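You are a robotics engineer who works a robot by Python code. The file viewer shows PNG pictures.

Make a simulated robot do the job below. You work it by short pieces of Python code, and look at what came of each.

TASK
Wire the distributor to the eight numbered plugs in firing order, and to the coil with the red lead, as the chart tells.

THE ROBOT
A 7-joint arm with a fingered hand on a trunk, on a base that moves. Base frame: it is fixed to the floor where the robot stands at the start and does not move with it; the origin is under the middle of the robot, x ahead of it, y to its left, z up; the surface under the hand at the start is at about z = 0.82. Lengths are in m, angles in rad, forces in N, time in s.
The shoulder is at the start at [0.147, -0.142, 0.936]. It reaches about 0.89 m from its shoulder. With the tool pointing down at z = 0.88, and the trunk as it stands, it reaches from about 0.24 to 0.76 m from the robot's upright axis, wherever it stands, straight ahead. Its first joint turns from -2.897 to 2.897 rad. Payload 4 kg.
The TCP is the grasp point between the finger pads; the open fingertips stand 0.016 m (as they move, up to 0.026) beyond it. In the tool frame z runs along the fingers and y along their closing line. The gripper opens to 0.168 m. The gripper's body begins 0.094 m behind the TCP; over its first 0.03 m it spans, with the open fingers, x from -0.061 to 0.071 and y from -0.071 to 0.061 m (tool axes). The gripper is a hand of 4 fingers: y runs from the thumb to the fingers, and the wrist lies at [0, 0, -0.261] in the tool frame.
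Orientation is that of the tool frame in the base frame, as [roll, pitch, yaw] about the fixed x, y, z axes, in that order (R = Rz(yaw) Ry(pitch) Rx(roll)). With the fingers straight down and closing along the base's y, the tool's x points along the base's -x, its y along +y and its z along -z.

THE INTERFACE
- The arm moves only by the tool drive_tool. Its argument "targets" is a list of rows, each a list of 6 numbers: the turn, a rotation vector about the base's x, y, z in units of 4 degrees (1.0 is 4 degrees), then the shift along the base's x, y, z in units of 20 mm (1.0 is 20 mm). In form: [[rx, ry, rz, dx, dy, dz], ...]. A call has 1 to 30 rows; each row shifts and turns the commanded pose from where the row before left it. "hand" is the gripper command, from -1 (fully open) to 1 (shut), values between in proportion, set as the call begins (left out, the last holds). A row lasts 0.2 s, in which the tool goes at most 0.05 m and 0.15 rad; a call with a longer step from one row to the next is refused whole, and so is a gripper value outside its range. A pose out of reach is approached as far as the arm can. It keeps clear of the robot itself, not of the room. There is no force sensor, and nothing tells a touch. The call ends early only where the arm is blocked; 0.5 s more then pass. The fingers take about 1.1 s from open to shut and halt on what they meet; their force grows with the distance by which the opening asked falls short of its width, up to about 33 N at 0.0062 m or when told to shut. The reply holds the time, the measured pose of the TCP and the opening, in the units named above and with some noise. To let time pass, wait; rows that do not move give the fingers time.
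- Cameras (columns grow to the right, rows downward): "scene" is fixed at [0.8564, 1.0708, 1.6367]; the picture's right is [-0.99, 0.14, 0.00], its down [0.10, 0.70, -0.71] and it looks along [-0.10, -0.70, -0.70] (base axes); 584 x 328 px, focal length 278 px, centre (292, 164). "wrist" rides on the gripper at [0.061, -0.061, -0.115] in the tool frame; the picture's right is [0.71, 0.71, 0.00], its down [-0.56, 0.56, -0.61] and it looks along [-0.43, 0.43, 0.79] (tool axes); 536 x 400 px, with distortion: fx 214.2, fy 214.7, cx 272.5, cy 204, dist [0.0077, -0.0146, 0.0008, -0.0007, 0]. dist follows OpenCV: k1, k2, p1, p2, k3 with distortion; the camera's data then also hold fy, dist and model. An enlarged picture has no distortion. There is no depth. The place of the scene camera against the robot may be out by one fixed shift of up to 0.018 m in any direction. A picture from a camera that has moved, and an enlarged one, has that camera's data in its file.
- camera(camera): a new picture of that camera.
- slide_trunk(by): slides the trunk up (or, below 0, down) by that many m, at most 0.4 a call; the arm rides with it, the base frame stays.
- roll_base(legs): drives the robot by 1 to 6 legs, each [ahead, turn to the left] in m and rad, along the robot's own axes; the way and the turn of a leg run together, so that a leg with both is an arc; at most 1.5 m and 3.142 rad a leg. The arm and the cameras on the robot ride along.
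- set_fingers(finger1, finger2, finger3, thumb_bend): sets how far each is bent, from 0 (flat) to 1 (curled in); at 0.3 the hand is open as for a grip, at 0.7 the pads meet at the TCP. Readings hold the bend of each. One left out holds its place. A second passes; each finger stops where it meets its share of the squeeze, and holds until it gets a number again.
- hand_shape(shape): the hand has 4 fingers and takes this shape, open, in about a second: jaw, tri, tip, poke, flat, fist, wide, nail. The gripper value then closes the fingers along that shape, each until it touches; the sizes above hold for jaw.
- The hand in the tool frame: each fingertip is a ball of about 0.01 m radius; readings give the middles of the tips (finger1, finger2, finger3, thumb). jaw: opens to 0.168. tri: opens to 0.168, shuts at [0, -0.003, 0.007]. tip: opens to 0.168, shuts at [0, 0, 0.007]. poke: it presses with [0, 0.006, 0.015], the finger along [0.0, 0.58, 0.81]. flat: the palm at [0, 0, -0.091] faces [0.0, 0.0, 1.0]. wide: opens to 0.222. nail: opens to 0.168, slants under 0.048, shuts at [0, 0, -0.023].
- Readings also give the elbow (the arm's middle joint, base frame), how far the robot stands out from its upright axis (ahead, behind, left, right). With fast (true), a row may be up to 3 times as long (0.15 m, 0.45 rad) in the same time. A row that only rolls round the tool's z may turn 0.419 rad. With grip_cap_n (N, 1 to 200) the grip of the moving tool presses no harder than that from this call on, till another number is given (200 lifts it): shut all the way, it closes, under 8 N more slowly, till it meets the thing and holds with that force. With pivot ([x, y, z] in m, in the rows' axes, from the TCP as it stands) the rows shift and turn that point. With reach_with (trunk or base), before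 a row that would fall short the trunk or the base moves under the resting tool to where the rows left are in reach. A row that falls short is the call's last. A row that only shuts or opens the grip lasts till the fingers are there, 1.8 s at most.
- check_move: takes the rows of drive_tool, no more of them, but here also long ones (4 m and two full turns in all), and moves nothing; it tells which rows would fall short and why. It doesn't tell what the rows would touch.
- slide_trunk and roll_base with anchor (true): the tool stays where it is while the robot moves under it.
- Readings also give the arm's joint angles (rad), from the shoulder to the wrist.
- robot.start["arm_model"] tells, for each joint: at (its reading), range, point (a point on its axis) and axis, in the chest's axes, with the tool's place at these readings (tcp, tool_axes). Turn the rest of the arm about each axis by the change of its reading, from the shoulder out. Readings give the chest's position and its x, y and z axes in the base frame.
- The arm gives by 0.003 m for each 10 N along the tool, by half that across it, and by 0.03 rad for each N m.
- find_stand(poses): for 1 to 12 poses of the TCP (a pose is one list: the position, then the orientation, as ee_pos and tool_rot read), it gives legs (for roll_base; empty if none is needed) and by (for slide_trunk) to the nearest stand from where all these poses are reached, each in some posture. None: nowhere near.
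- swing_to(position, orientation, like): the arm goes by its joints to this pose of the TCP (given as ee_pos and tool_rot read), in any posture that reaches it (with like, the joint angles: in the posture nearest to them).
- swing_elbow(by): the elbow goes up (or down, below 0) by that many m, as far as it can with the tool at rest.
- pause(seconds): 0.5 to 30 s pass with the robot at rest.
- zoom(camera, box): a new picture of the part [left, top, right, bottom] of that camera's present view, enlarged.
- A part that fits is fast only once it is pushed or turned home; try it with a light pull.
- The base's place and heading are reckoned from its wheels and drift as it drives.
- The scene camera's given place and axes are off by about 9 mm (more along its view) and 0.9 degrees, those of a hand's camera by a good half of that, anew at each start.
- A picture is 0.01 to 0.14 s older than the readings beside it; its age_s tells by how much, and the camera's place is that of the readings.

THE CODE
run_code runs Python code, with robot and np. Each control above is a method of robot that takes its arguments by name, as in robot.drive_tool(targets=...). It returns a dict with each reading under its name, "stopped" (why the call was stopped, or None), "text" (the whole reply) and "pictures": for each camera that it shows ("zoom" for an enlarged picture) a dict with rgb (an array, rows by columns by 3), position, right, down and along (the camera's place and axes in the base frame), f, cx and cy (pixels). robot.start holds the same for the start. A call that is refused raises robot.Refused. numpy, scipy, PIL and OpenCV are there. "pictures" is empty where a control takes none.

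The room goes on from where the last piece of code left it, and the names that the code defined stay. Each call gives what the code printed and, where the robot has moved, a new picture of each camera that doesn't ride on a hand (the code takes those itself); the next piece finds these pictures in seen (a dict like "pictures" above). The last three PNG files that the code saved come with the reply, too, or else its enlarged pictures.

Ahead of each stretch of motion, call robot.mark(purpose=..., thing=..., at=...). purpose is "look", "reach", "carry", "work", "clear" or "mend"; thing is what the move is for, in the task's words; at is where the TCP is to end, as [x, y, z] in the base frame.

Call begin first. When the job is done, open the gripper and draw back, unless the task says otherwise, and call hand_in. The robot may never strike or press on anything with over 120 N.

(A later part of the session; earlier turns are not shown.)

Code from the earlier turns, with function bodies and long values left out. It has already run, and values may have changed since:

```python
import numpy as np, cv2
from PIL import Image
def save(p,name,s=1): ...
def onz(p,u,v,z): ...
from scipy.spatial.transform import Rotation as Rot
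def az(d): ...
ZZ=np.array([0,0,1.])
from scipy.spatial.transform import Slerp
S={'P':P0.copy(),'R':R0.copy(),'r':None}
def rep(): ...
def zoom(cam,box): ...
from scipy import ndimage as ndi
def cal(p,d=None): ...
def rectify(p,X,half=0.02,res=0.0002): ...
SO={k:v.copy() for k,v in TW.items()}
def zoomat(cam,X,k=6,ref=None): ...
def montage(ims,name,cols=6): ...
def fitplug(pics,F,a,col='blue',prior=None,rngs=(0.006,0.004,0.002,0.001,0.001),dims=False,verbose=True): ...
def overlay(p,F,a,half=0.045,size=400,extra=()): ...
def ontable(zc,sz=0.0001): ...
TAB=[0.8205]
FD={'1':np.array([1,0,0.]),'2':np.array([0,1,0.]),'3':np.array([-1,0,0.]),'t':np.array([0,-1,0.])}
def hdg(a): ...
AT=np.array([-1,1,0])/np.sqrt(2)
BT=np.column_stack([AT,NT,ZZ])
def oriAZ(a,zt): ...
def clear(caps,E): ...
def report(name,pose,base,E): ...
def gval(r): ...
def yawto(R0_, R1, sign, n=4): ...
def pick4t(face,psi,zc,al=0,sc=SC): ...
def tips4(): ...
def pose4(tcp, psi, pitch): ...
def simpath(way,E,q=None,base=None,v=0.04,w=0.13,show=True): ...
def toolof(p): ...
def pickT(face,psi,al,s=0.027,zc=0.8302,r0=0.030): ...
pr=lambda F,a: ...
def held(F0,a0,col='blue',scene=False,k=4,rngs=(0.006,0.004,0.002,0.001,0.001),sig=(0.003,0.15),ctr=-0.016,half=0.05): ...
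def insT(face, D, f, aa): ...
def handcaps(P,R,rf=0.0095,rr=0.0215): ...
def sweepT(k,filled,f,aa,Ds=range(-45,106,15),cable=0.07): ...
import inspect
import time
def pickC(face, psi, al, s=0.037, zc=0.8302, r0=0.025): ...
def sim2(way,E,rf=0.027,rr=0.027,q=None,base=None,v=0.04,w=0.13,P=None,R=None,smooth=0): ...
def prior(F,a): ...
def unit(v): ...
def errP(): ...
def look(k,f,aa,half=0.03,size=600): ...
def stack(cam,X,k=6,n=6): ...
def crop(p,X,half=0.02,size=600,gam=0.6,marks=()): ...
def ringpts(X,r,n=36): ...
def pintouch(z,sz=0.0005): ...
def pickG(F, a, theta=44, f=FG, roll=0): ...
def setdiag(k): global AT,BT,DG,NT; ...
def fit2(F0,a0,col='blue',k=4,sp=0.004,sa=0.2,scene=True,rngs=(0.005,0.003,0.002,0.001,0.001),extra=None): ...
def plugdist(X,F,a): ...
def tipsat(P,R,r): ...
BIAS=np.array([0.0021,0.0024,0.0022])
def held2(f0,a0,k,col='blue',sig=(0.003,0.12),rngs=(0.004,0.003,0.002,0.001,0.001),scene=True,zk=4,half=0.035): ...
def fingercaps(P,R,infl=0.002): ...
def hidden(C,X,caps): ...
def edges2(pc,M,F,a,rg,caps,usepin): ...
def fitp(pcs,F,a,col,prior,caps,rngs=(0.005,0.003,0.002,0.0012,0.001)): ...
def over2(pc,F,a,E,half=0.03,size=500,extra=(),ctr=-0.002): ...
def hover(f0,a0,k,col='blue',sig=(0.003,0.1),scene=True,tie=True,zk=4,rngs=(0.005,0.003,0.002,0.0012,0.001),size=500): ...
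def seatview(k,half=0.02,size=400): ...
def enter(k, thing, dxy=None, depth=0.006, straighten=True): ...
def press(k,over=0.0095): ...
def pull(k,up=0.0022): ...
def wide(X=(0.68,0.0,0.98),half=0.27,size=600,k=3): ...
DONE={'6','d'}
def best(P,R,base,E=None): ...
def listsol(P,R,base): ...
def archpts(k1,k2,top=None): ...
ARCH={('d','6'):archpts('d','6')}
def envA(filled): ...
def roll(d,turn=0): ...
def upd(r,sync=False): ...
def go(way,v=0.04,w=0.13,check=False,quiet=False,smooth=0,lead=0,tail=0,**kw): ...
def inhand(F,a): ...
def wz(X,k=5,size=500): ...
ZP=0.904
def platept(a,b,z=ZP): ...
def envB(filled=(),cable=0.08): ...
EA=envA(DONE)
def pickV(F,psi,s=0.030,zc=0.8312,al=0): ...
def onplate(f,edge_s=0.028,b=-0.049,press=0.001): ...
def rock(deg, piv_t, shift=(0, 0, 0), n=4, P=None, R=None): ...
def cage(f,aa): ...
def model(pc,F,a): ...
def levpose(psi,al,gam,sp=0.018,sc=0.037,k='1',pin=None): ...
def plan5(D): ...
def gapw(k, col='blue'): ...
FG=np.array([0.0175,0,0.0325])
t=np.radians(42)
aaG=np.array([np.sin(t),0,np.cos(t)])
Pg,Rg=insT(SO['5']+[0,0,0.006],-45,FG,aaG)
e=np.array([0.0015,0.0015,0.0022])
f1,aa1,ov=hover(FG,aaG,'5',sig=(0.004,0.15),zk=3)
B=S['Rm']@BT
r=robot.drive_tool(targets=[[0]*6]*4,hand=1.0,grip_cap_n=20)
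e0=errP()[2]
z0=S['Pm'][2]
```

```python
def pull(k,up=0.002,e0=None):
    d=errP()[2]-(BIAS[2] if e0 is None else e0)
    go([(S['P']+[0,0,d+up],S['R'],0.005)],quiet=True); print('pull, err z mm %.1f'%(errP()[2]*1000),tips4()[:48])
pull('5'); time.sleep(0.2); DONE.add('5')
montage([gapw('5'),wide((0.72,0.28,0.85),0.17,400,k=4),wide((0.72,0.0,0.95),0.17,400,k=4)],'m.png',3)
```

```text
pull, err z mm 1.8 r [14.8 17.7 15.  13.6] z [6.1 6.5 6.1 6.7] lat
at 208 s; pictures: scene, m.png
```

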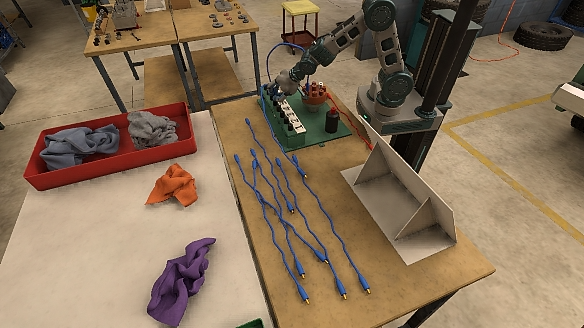

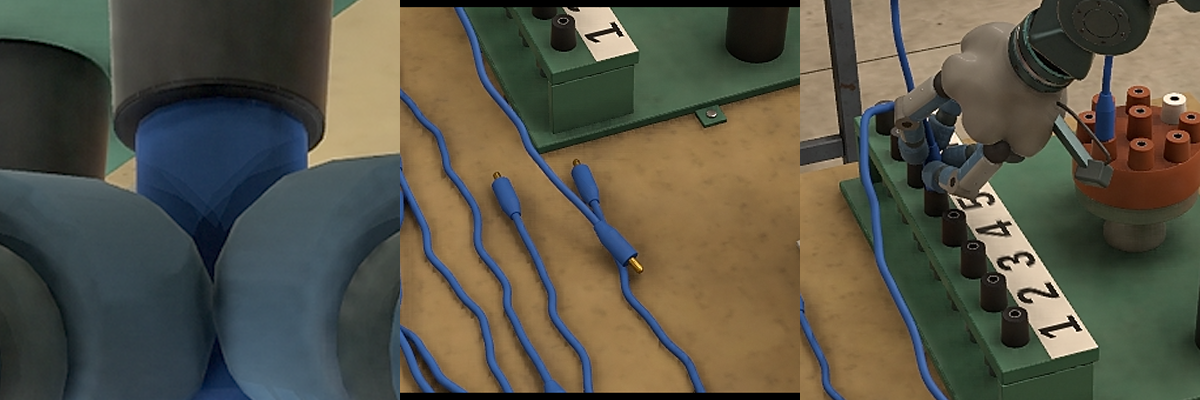

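```python
EA=envA(DONE)
P0=S['P'].copy(); R0=S['R'].copy()
Rv=pickV(np.zeros(3),112)[1]; sl=Slerp([0,1],Rot.from_matrix([R0,Rv]))
way=[(P0-az(-45)*0.04+[0,0,0.018],R0,0.018),(np.array([0.695,0.05,1.02]),sl(0.4).as_matrix(),0.03),(np.array([0.705,0.22,0.985]),Rv),(np.array([0.71,0.29,0.915]),Rv,0.03)]
sim2(way,EA,0.028,0.028,smooth=1)
robot.mark(purpose='clear',thing='second blue lead at plug 5',at=list(map(float,way[1][0])))
go(way[:2],smooth=1,lead=2,hand=gval(0.028))
montage([seatview('5',size=500),wide((0.72,0.28,0.85),0.12,500,k=5),wide((0.72,0.0,0.95),0.2,500,k=3)],'m.png',3)
```

```text
rows 10 unreached 0 margin 0.39 skel 0.186 arm (0.089, 'j6', 'archd') hand (0.0044, 'tip2', 'P5', array([ 0.754, -0.053,  0.97 ])) q [-1.33  1.03  0.54  1.64 -0.    0.96  0.71]
t 210.4 pos [0.6965 0.0539 1.0233] err mm [1.5 3.9 3.3] deg [-0.28  0.18  0.09] q [-1.32  1.28  0.07  2.01  0.47  0.72 -0.17] base [ 0.2092 -0.      0.0026  1.1042] bend [0.61, 0.61, 0.61, 0.61]
at 210 s; pictures: scene, m.png
```

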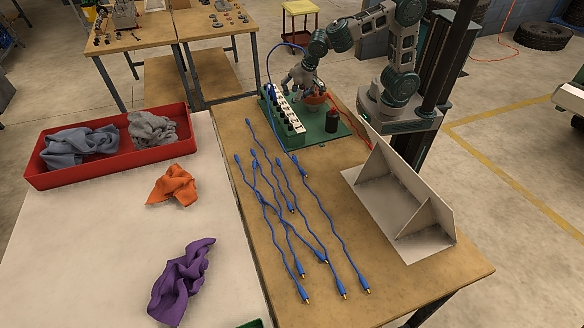

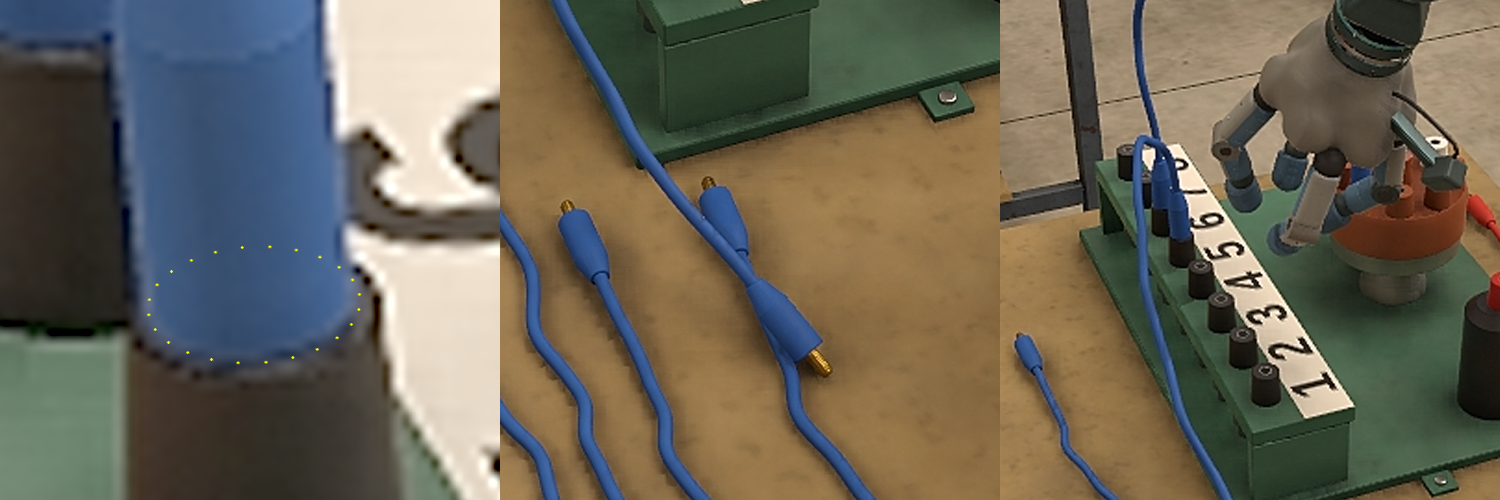

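```python
ps=zoomat('scene',np.array([0.71,0.31,0.83])); pc=cal(ps)
a0=az(122)*np.cos(0.15)-ZZ*np.sin(0.15)
# start from the colour blob's pin
I=ps['rgb'].astype(float); gold=(I[...,0]>150)&(I[...,2]<0.3*I[...,0])&(I[...,1]>0.55*I[...,0])
lab,n=ndi.label(ndi.binary_dilation(gold,iterations=2)); cs_=[(int((lab==i).sum()),onz(pc,*ndi.center_of_mass(lab==i)[::-1],0.826).round(4)) for i in range(1,n+1)]; print(cs_)
pin=max(cs_,key=lambda c:c[0])[1]; F0=pin-0.008*a0
F2,a2=fitplug([ps],F0,a0,'blue',lambda F,a: np.r_[(F[2]-0.828)/0.001,(a-a0)/0.15],(0.004,0.002,0.001,0.001)); print(hdg(a2),-np.degrees(np.arcsin(a2[2])))
Pk,Rk=pickG(F2,a2,56); pre=Pk+[0,0,0.055]
robot.mark(purpose='reach',thing='second blue lead, other plug',at=list(map(float,Pk)))
way=[(np.array([0.70,0.2,1.0]),Slerp([0,1],Rot.from_matrix([S['R'],Rk]))(0.7).as_matrix()),(pre-BIAS+[0,-0.01,0.03],Rk),(pre-BIAS,Rk,0.02)]
sim2(way,EA,0.028,0.028,smooth=1); go(way,smooth=1)
def fit3(F0,a0,col='blue',zk=3.5,sp=0.004,sa=0.2,scene=True,rngs=(0.005,0.003,0.002,0.0012,0.001),extra=None,size=500):
    pics=[zoomat('wrist',F0-0.012*a0,k=zk)]+([stack('scene',F0,n=2)] if scene else []); pcs=[cal(p) for p in pics]; caps=fingercaps(*toolof(pics[0]))
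    F,a,info,dat=fitp(pcs,F0,a0,col,lambda F,a: np.r_[(F-F0)/sp,(a-a0)/sa,extra(F,a) if extra else []],caps,rngs)
    print('F',F,'heading %.1f slope %.1f'%(hdg(a),-np.degrees(np.arcsin(a[2]))),'cone z %.4f'%(F-0.04*a)[2],info)
    return F,a,[over2(pc,F,a,None,half=0.05,size=size,ctr=-0.018) for pc in pcs]
F2,a2,ov=fit3(F2,a2); montage(ov,'m.png',2)
```

```text
[(13, array([0.8009, 0.2108, 0.826 ])), (80, array([0.6949, 0.3361, 0.826 ]))]
F [0.7003 0.3295 0.8277] a [-0.5198  0.7183 -0.4624] n,res [(56, 0.1)] 
125.8903708740037 27.542337249161903
rows 8 unreached 0 margin 0.56 skel 0.195 arm (0.137, 'link1', 'chart') hand (0.0602, 'tip3', 't1', array([0.7  , 0.189, 0.999])) q [-1.26  0.98  0.57  1.61 -0.19  0.99  0.6 ]
t 212.9 pos [0.7097 0.3163 0.9141] err mm [1.3 3.4 3.4] deg [-0.04 -0.01 -0.04] q [-1.25  0.96  0.57  1.59 -0.2   1.01  0.61] base [ 0.209  -0.0001  0.0026  1.1039] bend [0.61, 0.61, 0.61, 0.61]
F [0.6992 0.3323 0.8275] heading 127.7 slope 30.4 cone z 0.8478 [(91, 0.04), (86, 0.35)]
at 213 s; pictures: scene, m.png
```

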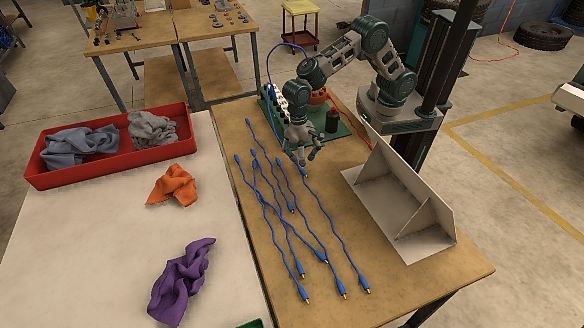

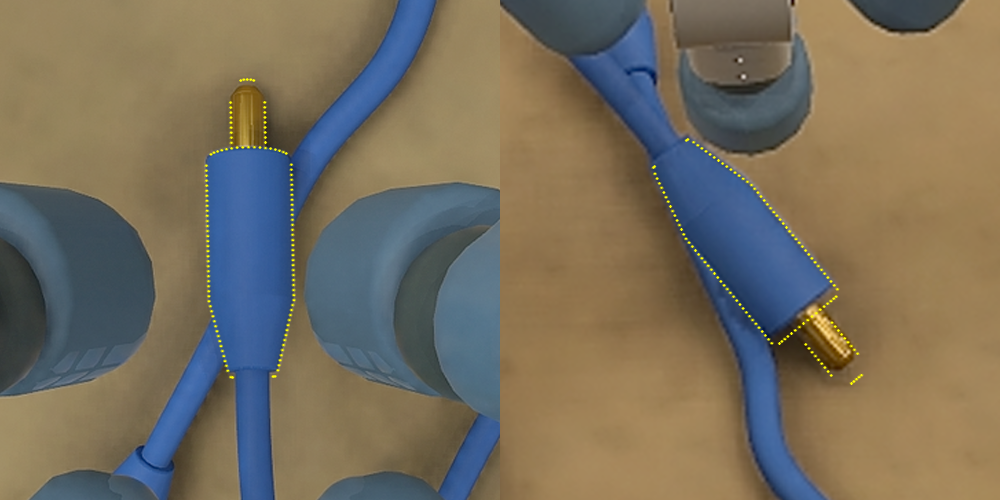

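```python
def pinrest(F,a,z=None):
    z=TAB[0] if z is None else z; s=-a[2]; c=np.sqrt(1-s*s)
    low=min(F[2]-0.0153*s-0.002*c,F[2]-0.0125*s-0.0034*c,F[2]-0.0085*c); return np.array([(low-z)/0.0004])
F2b,a2b,ov=fit3(F2,a2,scene=False,extra=pinrest,sa=0.08,rngs=(0.002,0.001,0.001))
def cagepick(F,a,theta=46,f=np.array([0.016,0,0.031]),roll=0,e=None,drop=0.022):
    Pk,Rk=pickG(F,a,theta,f=f,roll=roll); e=errP() if e is None else e
    print('tilt %.1f'%np.degrees(np.arccos(-Rk[2,2])),'rear tips z',[round(X[2],4) for k,X in tipsat(Pk,Rk,0.028).items() if (FD[k]@AT)<0],clear(handcaps(Pk,Rk,0.028,0.028),EA))
    go([(Pk-e+[0,0,drop],Rk,0.018),(Pk-e,Rk,0.009)],quiet=True); print('resid',np.round((S['Pm']-Pk)*1000,1))
    t=np.radians(theta); return f,np.array([np.sin(t),0,np.cos(t)])
f,aa=cagepick(F2b,a2b)
f1,aa1,ov2=hover(f,aa,None,scene=False,sig=(0.002,0.08),zk=3.5); cage(f1,aa1)
montage(ov+ov2,'m.png',2)
```

```text
F [0.6993 0.3323 0.8292] heading 127.9 slope 34.7 cone z 0.8520 [(87, 0.11)]
tilt 9.3 rear tips z [np.float64(0.8476), np.float64(0.8476)] (0.07443774091379253, 'prox3', 'sup')
resid [1.3 1.1 0.5]

face [15.5 -0.6 33.4] skew 0.1 theta 48.9 [(100, 0.02)] r [27.6 28.5 28.4 27.5] z [7.2 6.7 7.1 7.3] lat 
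front s 14.4 off -22.0 lat 19.8; rear s 44.2 off 3.5 lat 20.2;
at 214 s; pictures: scene, m.png
```

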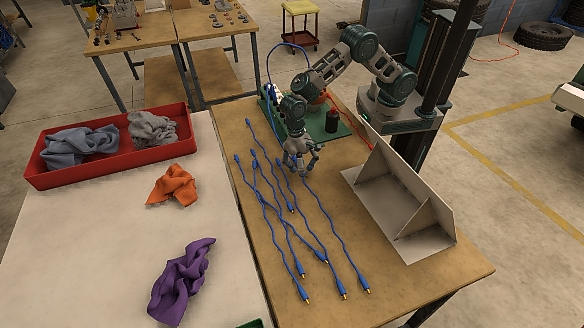

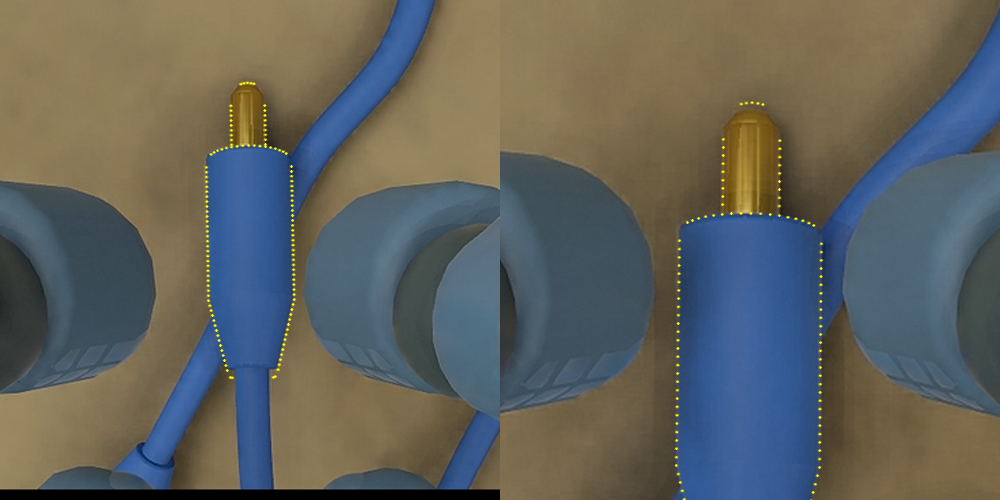

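```python
FP=np.array([0.019,0,0.030])
B=S['Rm']@BT; d=B@(f1-FP); print(d)
go([(S['P']+d,S['R'],0.003)],quiet=True)
r=robot.drive_tool(targets=[[0]*6]*4,hand=1.0,grip_cap_n=15); upd(r); print(tips4())
robot.mark(purpose='carry',thing='second blue lead, to the cap tower for cylinder 5',at=list(map(float,SO['e']+[0,0,0.03])))
go([(S['P']+[0,-0.002,0.015],S['R'],0.009),(S['P']+[0,-0.02,0.06],S['R'],0.018)])
f1,aa1,ov=hover(FP+[0,0,0.002],aaG,None,scene=True,zk=3.5); cage(f1,aa1)
montage(ov+[wide((0.70,0.1,0.98),0.3,500,k=2.2)],'m.png',3)
```

```text
[ 0.0013 -0.0026 -0.0039]
r [15.7 17.3 17.2 15. ] z [6.1 6.2 5.3 6. ] lat [-0.7  0.2  0.1  0.4] zW [0.8496 0.8457 0.8466 0.8496]
t 218.5 pos [0.7131 0.2939 0.9129] err mm [1. 4. 3.] deg [-0.   -0.01  0.05] q [-1.21  1.02  0.58  1.61 -0.28  1.01  0.55] base [ 0.2092 -0.      0.0025  1.1045] bend [0.68, 0.67, 0.66, 0.67]

face [17.9 -0.1 31.6] skew -0.7 theta 42.9 [(44, 0.04), (52, 0.63)] r [13.8 17.3 17.2 14.2] z [6.2 6.2 5.3 4.7] lat 
front s 24.6 off -11.8 lat 10.0; rear s 39.4 off 4.5 lat 12.2;
at 219 s; pictures: scene, m.png
```

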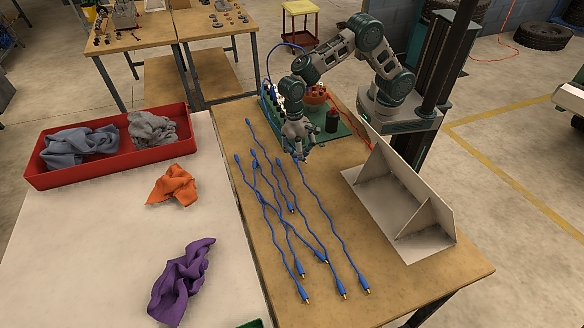

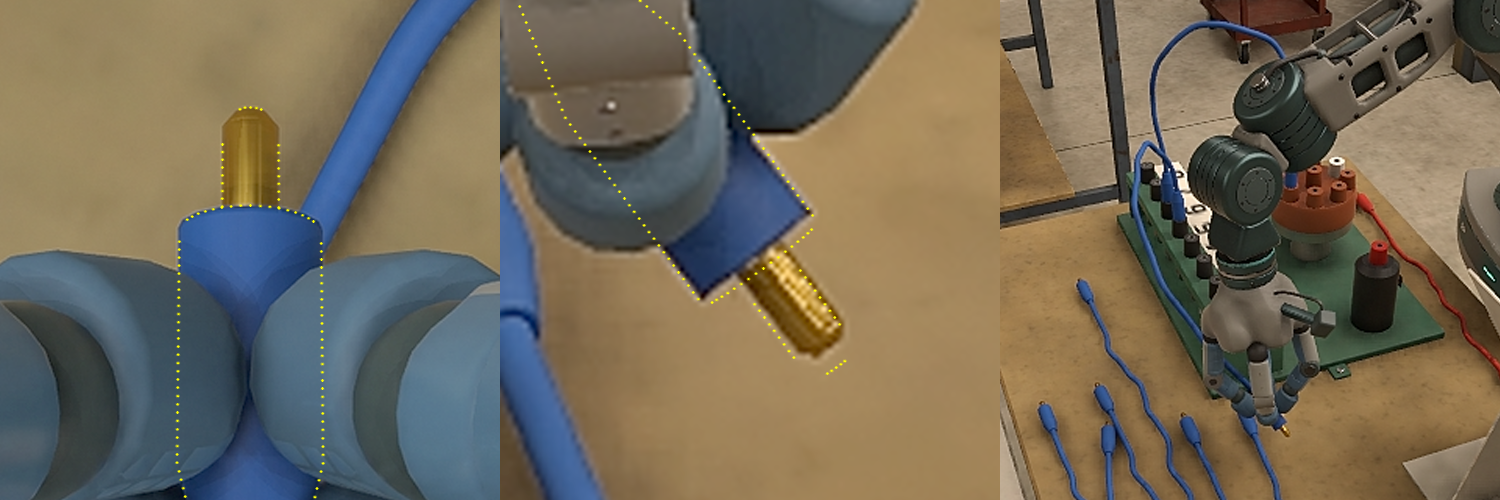

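```python
f,aa=f1,aa1
def planE(D):
    Ph,Rh=insT(SO['e']+[0,0,0.0235],D,f,aa); ys=yawto(S['R'],Rh,+1,5)
    return Ph,Rh,[(np.array([0.68,0.22,1.0]),ys[0],0.03),(np.array([0.60,0.09,1.05]),ys[1]),(np.array([0.545,-0.03,1.06]),ys[2]),(np.array([0.555,-0.13,1.05]),ys[3],0.03),(Ph-BIAS+[-0.012,-0.018,0.018],Rh,0.025),(Ph-BIAS,Rh,0.012)]
for D in (60,75):
    Ph,Rh,way=planE(D); print(D); sim2(way+[(Ph-[0,0,0.024],Rh)],EA,0.017,0.014,smooth=1); go(way+[(Ph-[0,0,0.034],Rh)],check=True,smooth=1)
    print(clear(handcaps(Ph-[0,0,0.0235],Rh,0.027,0.027),envA({'d'})),sorted([(round(clear([c],EA)[0],4),)+clear([c],EA)[1:] for c in handcaps(Ph-[0,0,0.0235],Rh,0.027,0.027)])[:4])
```

```text
60
rows 19 unreached 0 margin 0.00 skel 0.187 arm (0.045, 'link1', 'tcoil') hand (0.0042, 'tip2', 'Pd', array([ 0.619, -0.117,  0.992])) q [-0.36  1.83  0.45  1.91 -1.25  1.14 -2.2 ]
23 every row is in reach
fingertips at the last pose, as now bent (base frame): [[0.611, -0.111, 0.974], [0.618, -0.096, 0.989], [0.638, -0.108, 0.989], [0.628, -0.122, 0.975]]
(-0.0014642470969044238, 'tip2', 'Pd') [(-0.0015, 'tip2', 'Pd'), (0.0044, 'tip1', 'tC'), (0.0049, 'dist2', 'Pd'), (0.0097, 'dist1', 'tC')]
75
rows 21 unreached 0 margin 0.00 skel 0.187 arm (0.045, 'link1', 'tcoil') hand (0.0072, 'tip2', 'Pd', array([ 0.621, -0.117,  0.992])) q [-0.1   1.45  0.42  1.96 -1.22  1.23 -2.34]
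24 every row is in reach
fingertips at the last pose, as now bent (base frame): [[0.613, -0.114, 0.974], [0.615, -0.098, 0.989], [0.638, -0.105, 0.989], [0.632, -0.12, 0.975]]
(0.0037636540327310956, 'tip2', 'Pd') [(0.0038, 'tip2', 'Pd'), (0.0065, 'tip1', 'tf'), (0.0118, 'dist1', 'tf'), (0.0119, 'dist2', 'Pd')]
at 219 s; pictures: scene
```

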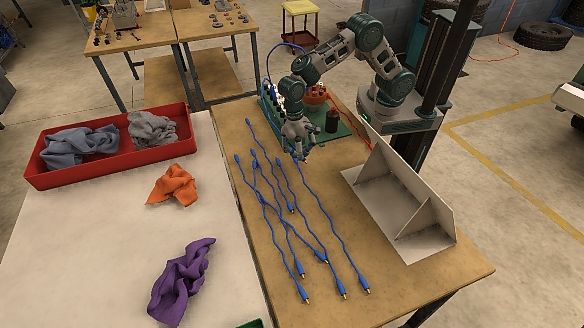

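```python
Ph,Rh,way=planE(75)
go(way,smooth=1); time.sleep(0.2)
f1,aa1,ov=hover(f,aa,'e',zk=3.5); cage(f1,aa1)
montage(ov+[wide(k=2.4,size=500)],'m.png',3)
```

```text
t 223.6 pos [ 0.6204 -0.1173  1.0182] err mm [1.7 2.5 4.3] deg [-0.2  -0.09  0.  ] q [ 0.07  1.27  0.3   2.04 -1.32  1.23 -2.23] base [ 0.2071 -0.0001  0.0025  1.1041] bend [0.68, 0.67, 0.66, 0.67]
wrist hole off [ 3.4 -2.3] sc 11; scene hole off [-0.1 -0. ] sc 50; 
face [17.1 -1.7 30.9] skew -0.2 theta 41.2 [(30, 0.46), (79, 0.18)] r [12.4 17.3 17.2 13.3] z [5.8 6.2 5.3 5. ] lat 
tip-hole [ 1.7  0.6 11.9] lean [0.1 1.5]
front s 24.4 off -10.9 lat 9.0; rear s 38.2 off 5.4 lat 12.2;
at 224 s; pictures: scene, m.png
```

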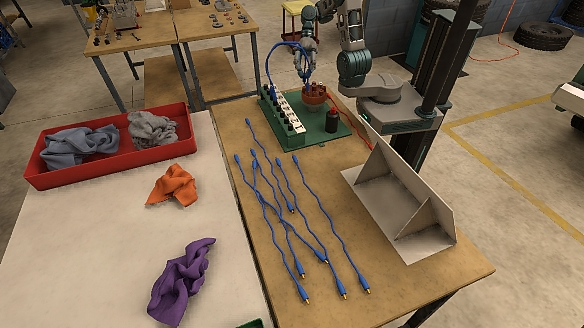

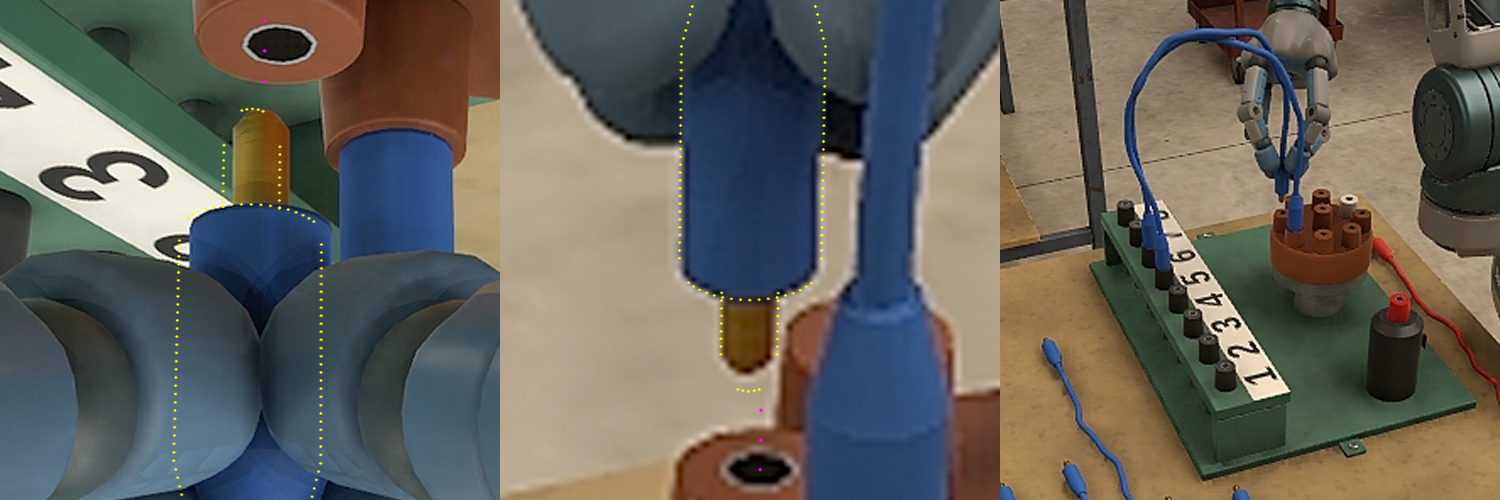

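```python
import re
SRC={}
def patch(name,old,new):
    s=SRC.get(name) or inspect.getsource(globals()[name]); assert old in s; s=s.replace(old,new); SRC[name]=s; exec(s,globals())
patch('hover','search=0.004','search=0.009')
patch('model','F+0.0153*a','F+0.0145*a')
f1,aa1,ov=hover(f,aa,'e',zk=3.5,sig=(0.004,0.1)); cage(f1,aa1)
montage(ov,'m.png',2)
```

```text
wrist hole off [-0.1  5.9] sc 84; scene hole off [-0.1 -0. ] sc 51; 
face [21.  -2.1 29.6] skew -0.6 theta 44.0 [(48, 0.06), (74, 0.17)] r [12.4 17.3 17.2 13.3] z [5.8 6.2 5.3 5. ] lat 
tip-hole [ 1.  -3.8 10.2] lean [-0.2 -1.2]
front s 25.7 off -8.3 lat 9.0; rear s 40.2 off 7.3 lat 12.2;
at 224 s; pictures: m.png
```

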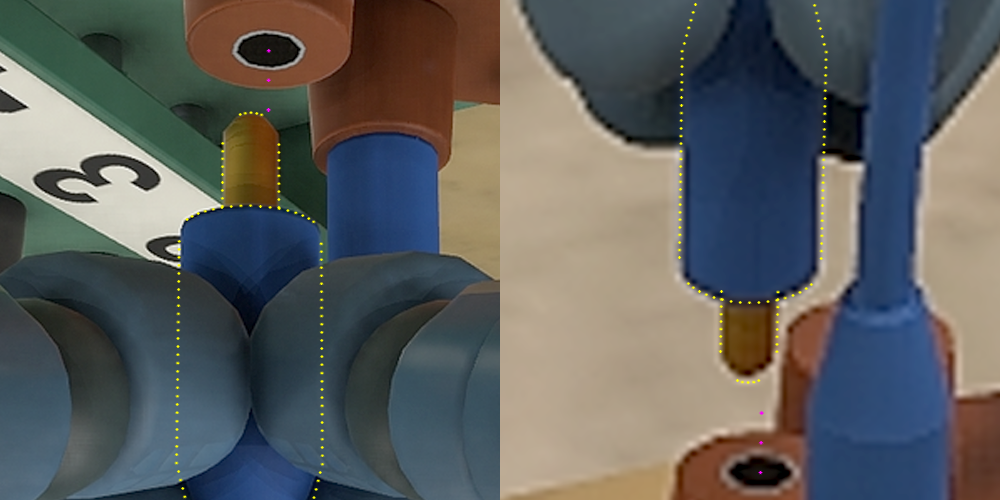

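```python
f,aa=f1,aa1
def insert(k,thing,dxy=None,over=0.010,lim=3.2):
    load=enter(k,thing,dxy=dxy); i1=gapw(k)
    if load<lim:
        press(k,over=over); time.sleep(0.2); montage([i1,seatview(k),gapw(k)],'m.png',3)
    else: print('NOT PRESSED'); montage([i1,seatview(k)],'m.png',2)
insert('e','second blue lead into the cap tower for cylinder 5')
```

```text
entered, extra give mm 0.4 r [12.4 17.3 17.2 13.3] z [5.8 6.2 5.3 5. ] lat 
pressed, give mm 6.1 xy [0.7 2. ] r [12.4 17.3 17.4 13. ] z [5.3 6.2 6.2 5. ] lat
at 226 s; pictures: scene, m.png
```

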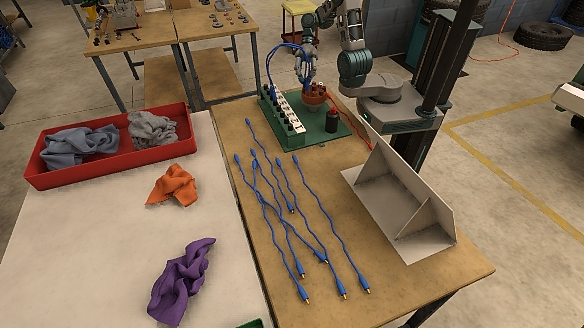

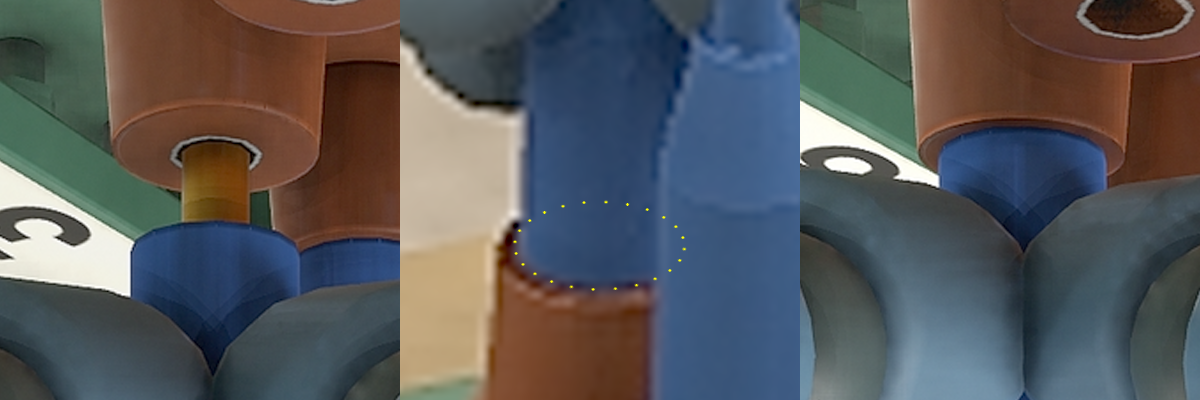

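```python
pull('e',e0=S['e0']); time.sleep(0.2); DONE.add('e')
z=zoom('scene',[200,110,420,310]); save(z,'z.png',2.2)
montage([seatview('e'),gapw('e')],'m.png',2)
```

```text
pull, err z mm 4.4 r [12.4 17.3 17.4 13. ] z [5.3 6.2 6.2 3.4] lat
at 227 s; pictures: scene, z.png, m.png
```

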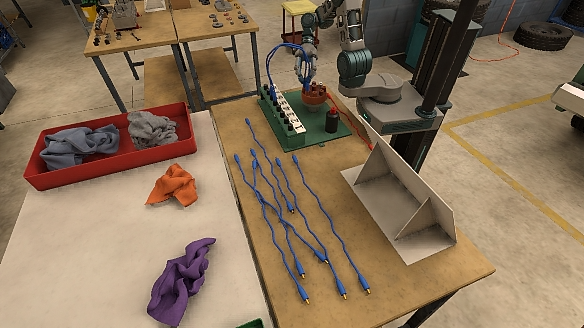

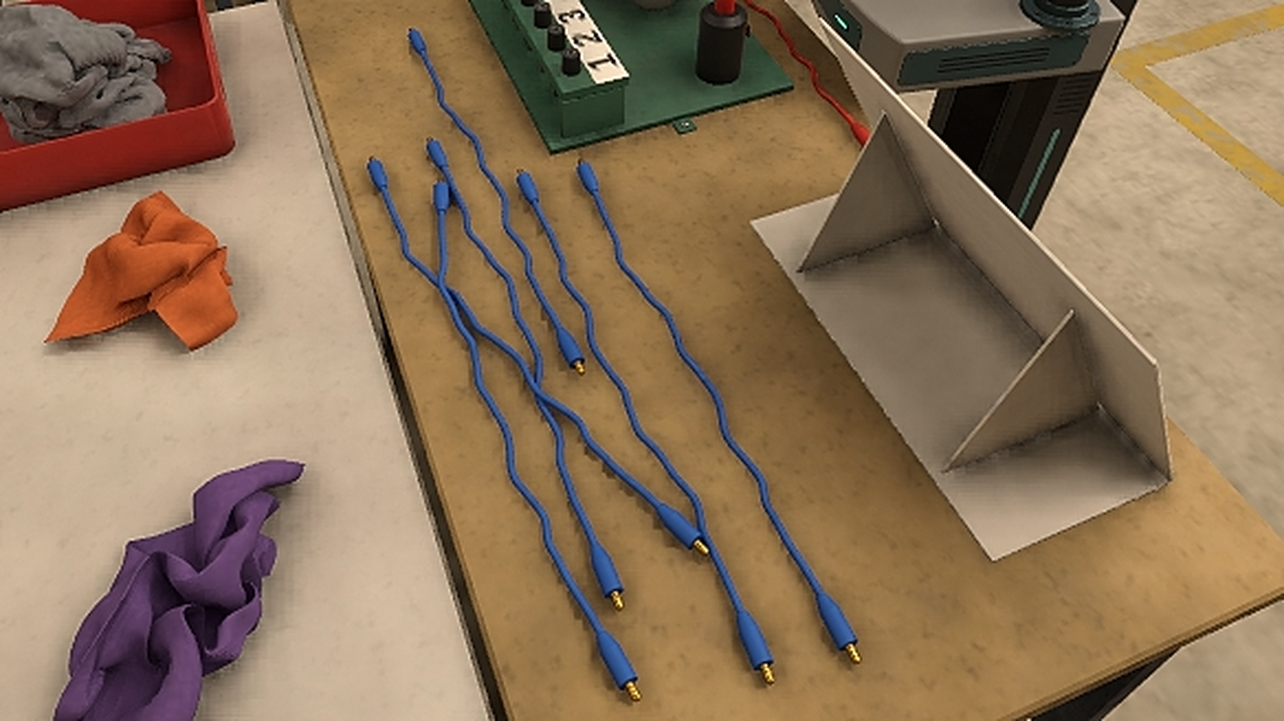

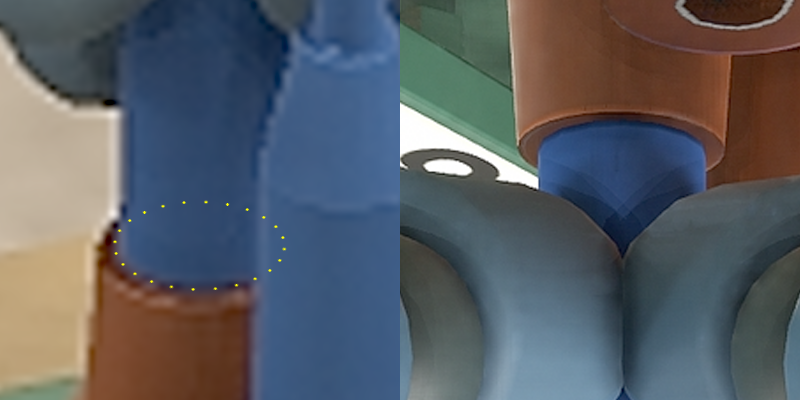

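```python
NEAR={}; ims=[]
for k,(x,y,psi) in {'C':(0.73,0.227,280),'D':(0.80,0.233,280),'E':(0.90,0.164,278),'F':(0.898,0.23,268),'G':(0.972,0.187,278),'H':(0.921,-0.07,278)}.items():
    F0=np.array([x,y,0.8277]); ps=zoomat('scene',F0)
    F,a=fitplug([ps],F0,az(psi),'blue',ontable(0.8277,0.0002),(0.006,0.004,0.002,0.001,0.001),verbose=False); NEAR[k]=(F,a); print(k,F,round(hdg(a),1))
    ims.append(overlay(ps,F,a,half=0.06,size=330))
montage(ims,'m.png',3)
def topview(X,half=0.12,res=0.0004,z=0.823,k=3):
    p=zoomat('scene',np.array([X[0],X[1],z]),k=k); im,G,uv=rectify(cal(p),np.array([X[0],X[1],z]),half,res); return im
im=topview((0.88,0.24),0.12,0.0004,k=5); Image.fromarray(im.astype(np.uint8)).save('t.png'); print(im.shape)
```

```text
C [0.7281 0.2189 0.8277] 278.0
D [0.7996 0.2233 0.8277] 281.1
E [0.9002 0.1501 0.8277] 284.9
F [0.894  0.2222 0.8277] 265.9
G [0.9683 0.1775 0.8277] 281.6
H [ 0.9135 -0.0769  0.8277] 283.2
(601, 601, 3)
at 227 s; pictures: m.png, t.png
```

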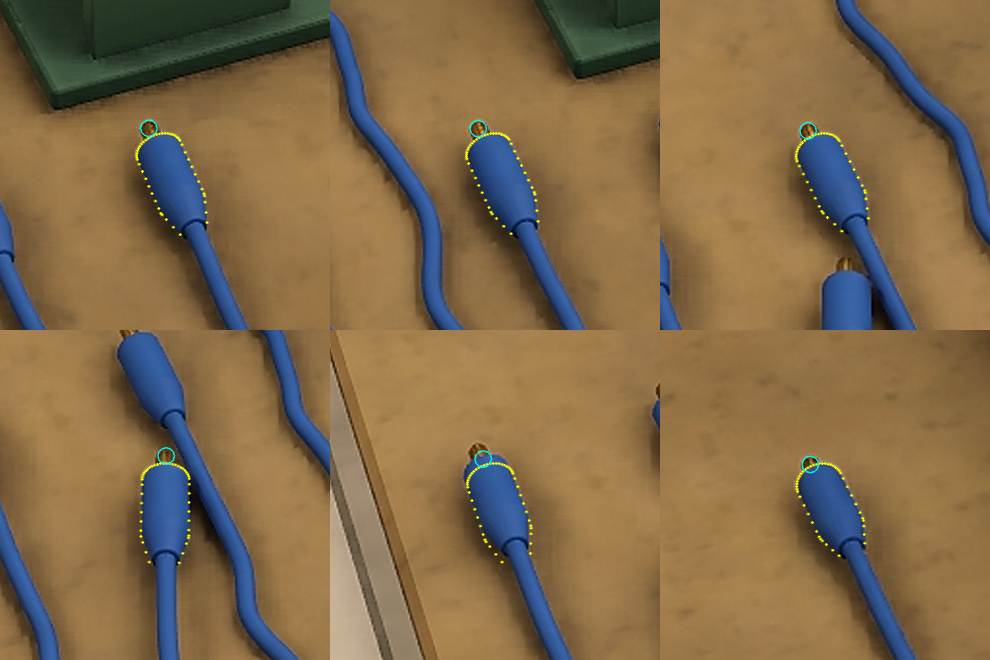

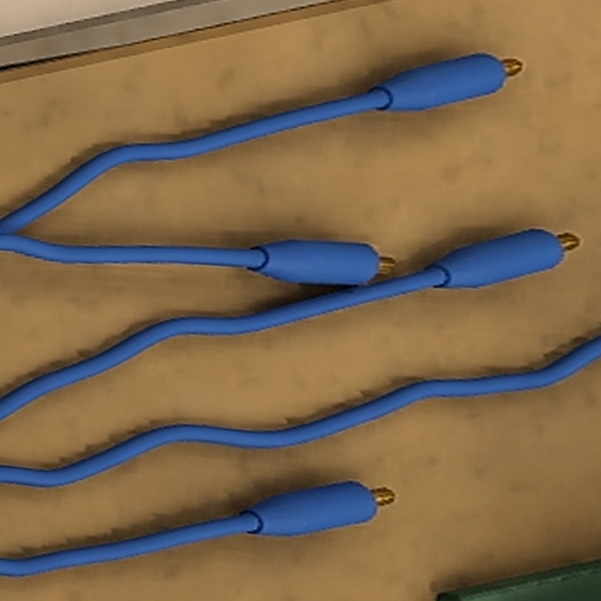

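```python
ARCH[('e','5')]=archpts('e','5'); EA=envA(DONE)
FD_,aD=NEAR['D']; psi=hdg(aD)
Pk,Rk=pickV(FD_,psi,s=0.031)
P0=S['P'].copy(); R0=S['R'].copy(); sl=Slerp([0,1],Rot.from_matrix([R0,Rk]))
way=[(P0-az(75)*0.04+[0,0,0.018],R0,0.018),(np.array([0.555,-0.15,1.06]),sl(0.1).as_matrix(),0.03),(np.array([0.535,-0.03,1.07]),sl(0.3).as_matrix()),(np.array([0.60,0.11,1.04]),sl(0.6).as_matrix()),(np.array([0.76,0.235,0.95]),Rk),(Pk-BIAS+[0,0,0.045],Rk,0.025)]
sim2(way,EA,0.027,0.027,smooth=1)
robot.mark(purpose='clear',thing='second blue lead at the cap',at=list(map(float,way[1][0])))
go(way[:2],smooth=1,lead=2,hand=gval(0.026),quiet=True)
robot.mark(purpose='reach',thing='third blue lead, near plug',at=list(map(float,Pk)))
go(way[2:],smooth=1,hand=gval(0.029))
FD2,aD2,ov=fit3(FD_,aD,scene=False,extra=lambda F,a: ontable(TAB[0]+0.0085,0.0003)(F,a))
montage(ov+[wide(k=2.4,size=500)],'m.png',2)
```

```text
rows 17 unreached 0 margin 0.00 skel 0.229 arm (0.046, 'link1', 'tcoil') hand (0.0015, 'tip3', 'Pe', array([ 0.614, -0.128,  0.992])) q [-0.41 -0.04  0.59  1.7  -0.    0.85 -2.09]
t 233.7 pos [0.7954 0.2545 0.8836] err mm [3.9 3.2 3.1] deg [-0.14  0.2  -0.01] q [-0.22 -0.32  0.62  1.64  0.    0.89 -2.01] base [0.2077 0.0005 0.0025 1.1033] bend [0.61, 0.61, 0.61, 0.6]
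F [0.7995 0.2253 0.8278] heading 281.3 slope -0.0 cone z 0.8278 [(107, 0.02)]
at 234 s; pictures: scene, m.png
```

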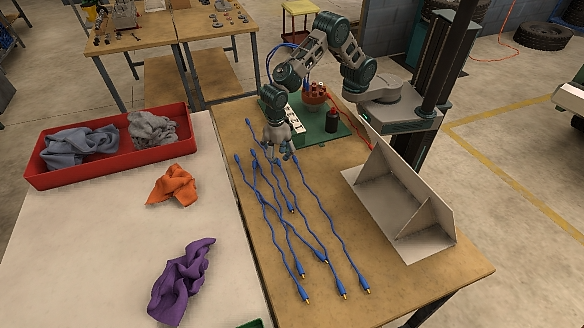

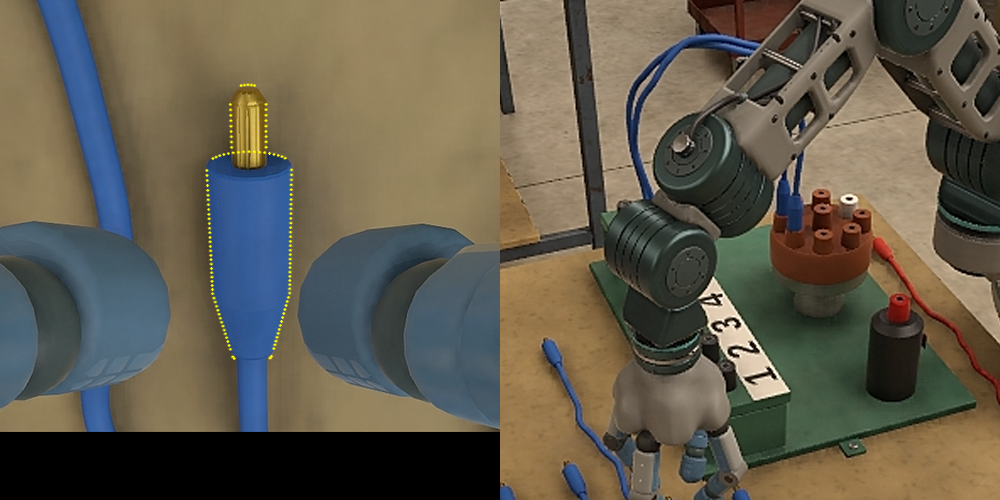

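```python
def flatgrip(F,a,s=0.031,zc=0.8308,cap=20):
    Pk,Rk=pickV(F,hdg(a),s=s,zc=zc); e=errP()*[0.7,0.7,1]; c=clear(handcaps(Pk,Rk,0.029,0.029),EA)
    if c[0]<0.003: raise RuntimeError('tight %s'%(c,))
    go([(Pk-e+[0,0,0.014],Rk,0.016),(Pk-e,Rk,0.007)],quiet=True); print('resid',np.round((S['Pm']-Pk)*1000,1),tips4())
    go([(S['P']+[0,0,-0.001],Rk,0.002)],hand=1.0,grip_cap_n=cap,tail=4,quiet=True); print(tips4())
    f,aa=inhand(F,a); f[1]=0; f[2]=0.0095; return f
def plugpose(tip,psi,slope,f,aa=np.array([1.,0,0])):
    g=np.radians(slope); a=az(psi)*np.cos(g)-ZZ*np.sin(g); th=np.degrees(np.arctan2(aa[0],aa[2]))
    n=-az(psi)*np.sin(g)-ZZ*np.cos(g); t=np.radians(th); R=oriAZ(a*np.sin(t)-n*np.cos(t),a*np.cos(t)+n*np.sin(t))
    return np.array(tip)-0.0145*a-R@(BT@f),R
FD_,aD=FD2,aD2; psi=hdg(aD); f0=np.array([0.031,0,0.0095])
tip=FD_+0.0145*aD-0.02*aD+[0.005,0,0]
hump=[plugpose(tip*[1,1,0]+ZZ*z,psi,sl_,f0) for z,sl_ in [(0.835,20),(0.826,55),(0.8225,42)]]
Pk,Rk=pickV(FD_,psi,s=0.031); sim2([(Pk,Rk)]+hump,EA,0.018,0.021); go([(Pk,Rk)]+hump,check=True)
f0=flatgrip(FD_,aD); print(f0)
```

```text
rows 11 unreached 0 margin 0.35 skel 0.244 arm (0.004, 'fore', 'arche') hand (0.0204, 'lobe', 'plate', array([0.8  , 0.249, 0.868])) q [ 0.04 -0.12  0.87  1.64 -0.87  0.52 -1.97]
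12 every row is in reach
fingertips at the last pose, as now bent (base frame): [[0.783, 0.247, 0.845], [0.777, 0.275, 0.872], [0.816, 0.284, 0.871], [0.823, 0.254, 0.845]]
resid [0.9 2.1 2.2] r [27.9 27.9 27.7 27.7] z [7.3 5.5 7.5 6. ] lat [0.3 0.1 0.1 0.5] zW [0.8323 0.8339 0.8319 0.8336]
r [21.1 16.5 14.5 20. ] z [6.7 6.  5.8 6.4] lat [-0.3 -0.2 -0.2  0.6] zW [0.8314 0.8321 0.8323 0.8317]
[0.033  0.     0.0095]
at 237 s; pictures: scene
```

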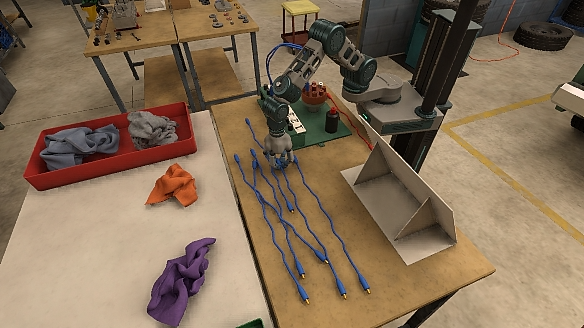

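```python
tip=FD_+0.0145*aD-0.028*aD+[0.005,0,0]; f0[2]=0.0105
hump=[plugpose(tip*[1,1,0]+ZZ*z,psi,sl_,f0) for z,sl_ in [(0.835,18),(0.826,52),(0.8225,40)]]
e=np.array([0.003,0.003,0.003])
robot.mark(purpose='work',thing='third blue lead, prop its boot up on its own cable',at=list(map(float,hump[-1][0])))
go([(P-e,R,0.015) for P,R in hump],w=0.12); print(tips4())
f1,aa1,ov=hover(f0,np.array([1.,0,0]),None,scene=False,sig=(0.002,0.08),zk=3.5); print(S['F'],S['a'])
i0=wide((0.79,0.33,0.85),0.13,500,k=5)
montage(ov+[i0],'m.png',2)
```

```text
t 239.6 pos [0.7967 0.2676 0.8615] err mm [3.6 3.  3.4] deg [ 0.22 -0.12 -0.06] q [ 0.03 -0.15  0.85  1.66 -0.83  0.51 -1.96] base [ 0.2068 -0.0001  0.0026  1.1043] bend [0.65, 0.68, 0.69, 0.64]
r [21.1 15.2 12.9 19.4] z [6.7 4.4 6.  5. ] lat [-0.3  0.4  0.6 -0.9] zW [0.8466 0.8649 0.8631 0.8493]

face [36.2  0.2  9.5] skew -1.4 theta 91.3 [(53, 0.04)] r [21.1 15.2 12.9 19.4] z [6.7 4.4 6.  5. ] lat 
[0.8001 0.2452 0.8308] [ 0.1773 -0.7583 -0.6273]
at 240 s; pictures: scene, m.png
```

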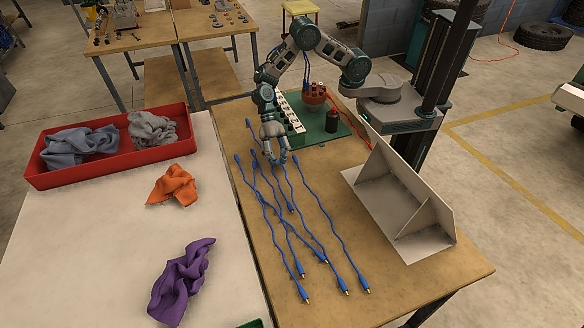

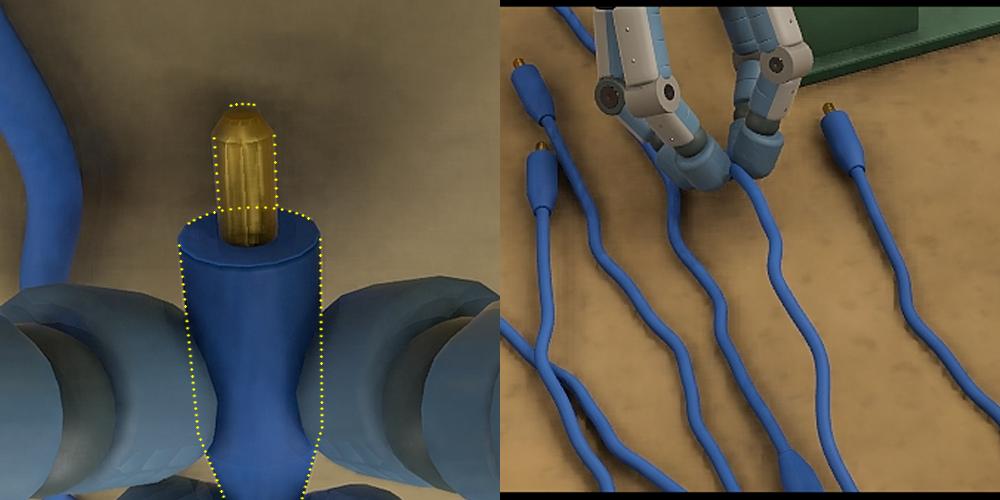

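```python
Fh,ah=S['F'].copy(),S['a'].copy()
r=robot.drive_tool(targets=[[0]*6]*3,hand=gval(0.032),grip_cap_n=200); upd(r); print(tips4()); time.sleep(0.5)
montage([wz(Fh-0.02*ah,2.5),wide((0.79,0.29,0.85),0.08,500,k=6)],'m.png',2)
```

```text
r [31.9 32.3 31.8 31.8] z [7.1 6.8 6.7 7. ] lat [ 0.6 -0.2 -0.8 -0.2] zW [0.842  0.8714 0.8709 0.8421]
at 241 s; pictures: scene, m.png
```

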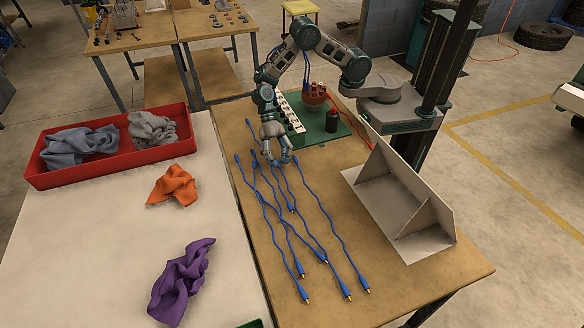

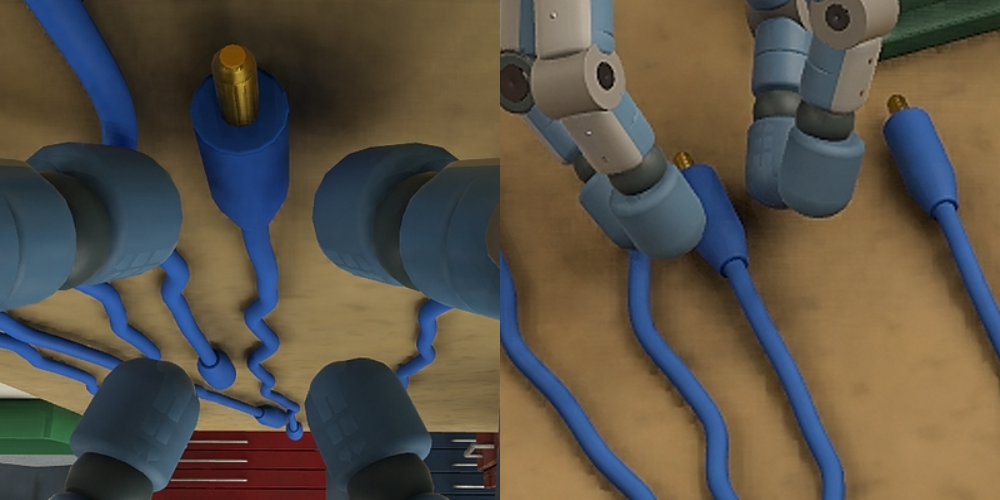

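```python
F0=np.array([0.800,0.243,0.8278]); 
ps=zoomat('scene',F0); pw=zoomat('wrist',F0+[0,0.015,0],k=2.5)
F1,a1=fitplug([pw],F0,az(281),'blue',ontable(TAB[0]+0.0085,0.0003),(0.008,0.005,0.003,0.002,0.001)); print(hdg(a1))
montage([overlay(pw,F1,a1),overlay(ps,F1,a1)],'m.png',2)
PS=224
def stagepose(f,Lf=0.062,gam=22,lat=0.0,psi=PS):
    g=np.radians(gam); a=az(psi)*np.cos(g)-ZZ*np.sin(g); Fs=SO['1']+az(psi)*Lf+az(psi+90)*lat; Fs[2]=ZP+0.0085*np.cos(g)
    return plugpose(Fs+0.0145*a,psi,gam,f)+(Fs,a)
Ps,Rs,Fs,as_=stagepose(np.array([0.033,0,0.0105]))
print(sorted([(round(clear([c],EA)[0],4),)+clear([c],EA)[1:] for c in handcaps(Ps,Rs,0.028,0.028)])[:4])
Pc,Rc=pickG(Fs,as_,45,f=FP)
print(sorted([(round(clear([c],EA)[0],4),)+clear([c],EA)[1:] for c in handcaps(Pc,Rc,0.028,0.028)])[:5],{k:np.round(X,4) for k,X in tipsat(Pc,Rc,0.028).items()})
```

```text
F [0.8026 0.2352 0.8276] a [ 0.2107 -0.9775  0.0005] n,res [(75, 0.03)] 
282.16452902693493
[(0.0043, 'tip1', 'plate'), (0.0045, 'tip3', 't2'), (0.0048, 'tipt', 'plate'), (0.005, 'tip2', 't1')]
[(0.0018, 'tip3', 't2'), (0.002, 'tip2', 'plate'), (0.0051, 'dist3', 't2'), (0.0066, 'dist2', 't1'), (0.014, 'tipt', 't2')] {'1': array([0.6753, 0.1086, 0.9338]), '2': array([0.7016, 0.1339, 0.9184]), '3': array([0.7291, 0.1054, 0.9184]), 't': array([0.7028, 0.0801, 0.9338])}
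at 241 s; pictures: m.png
```

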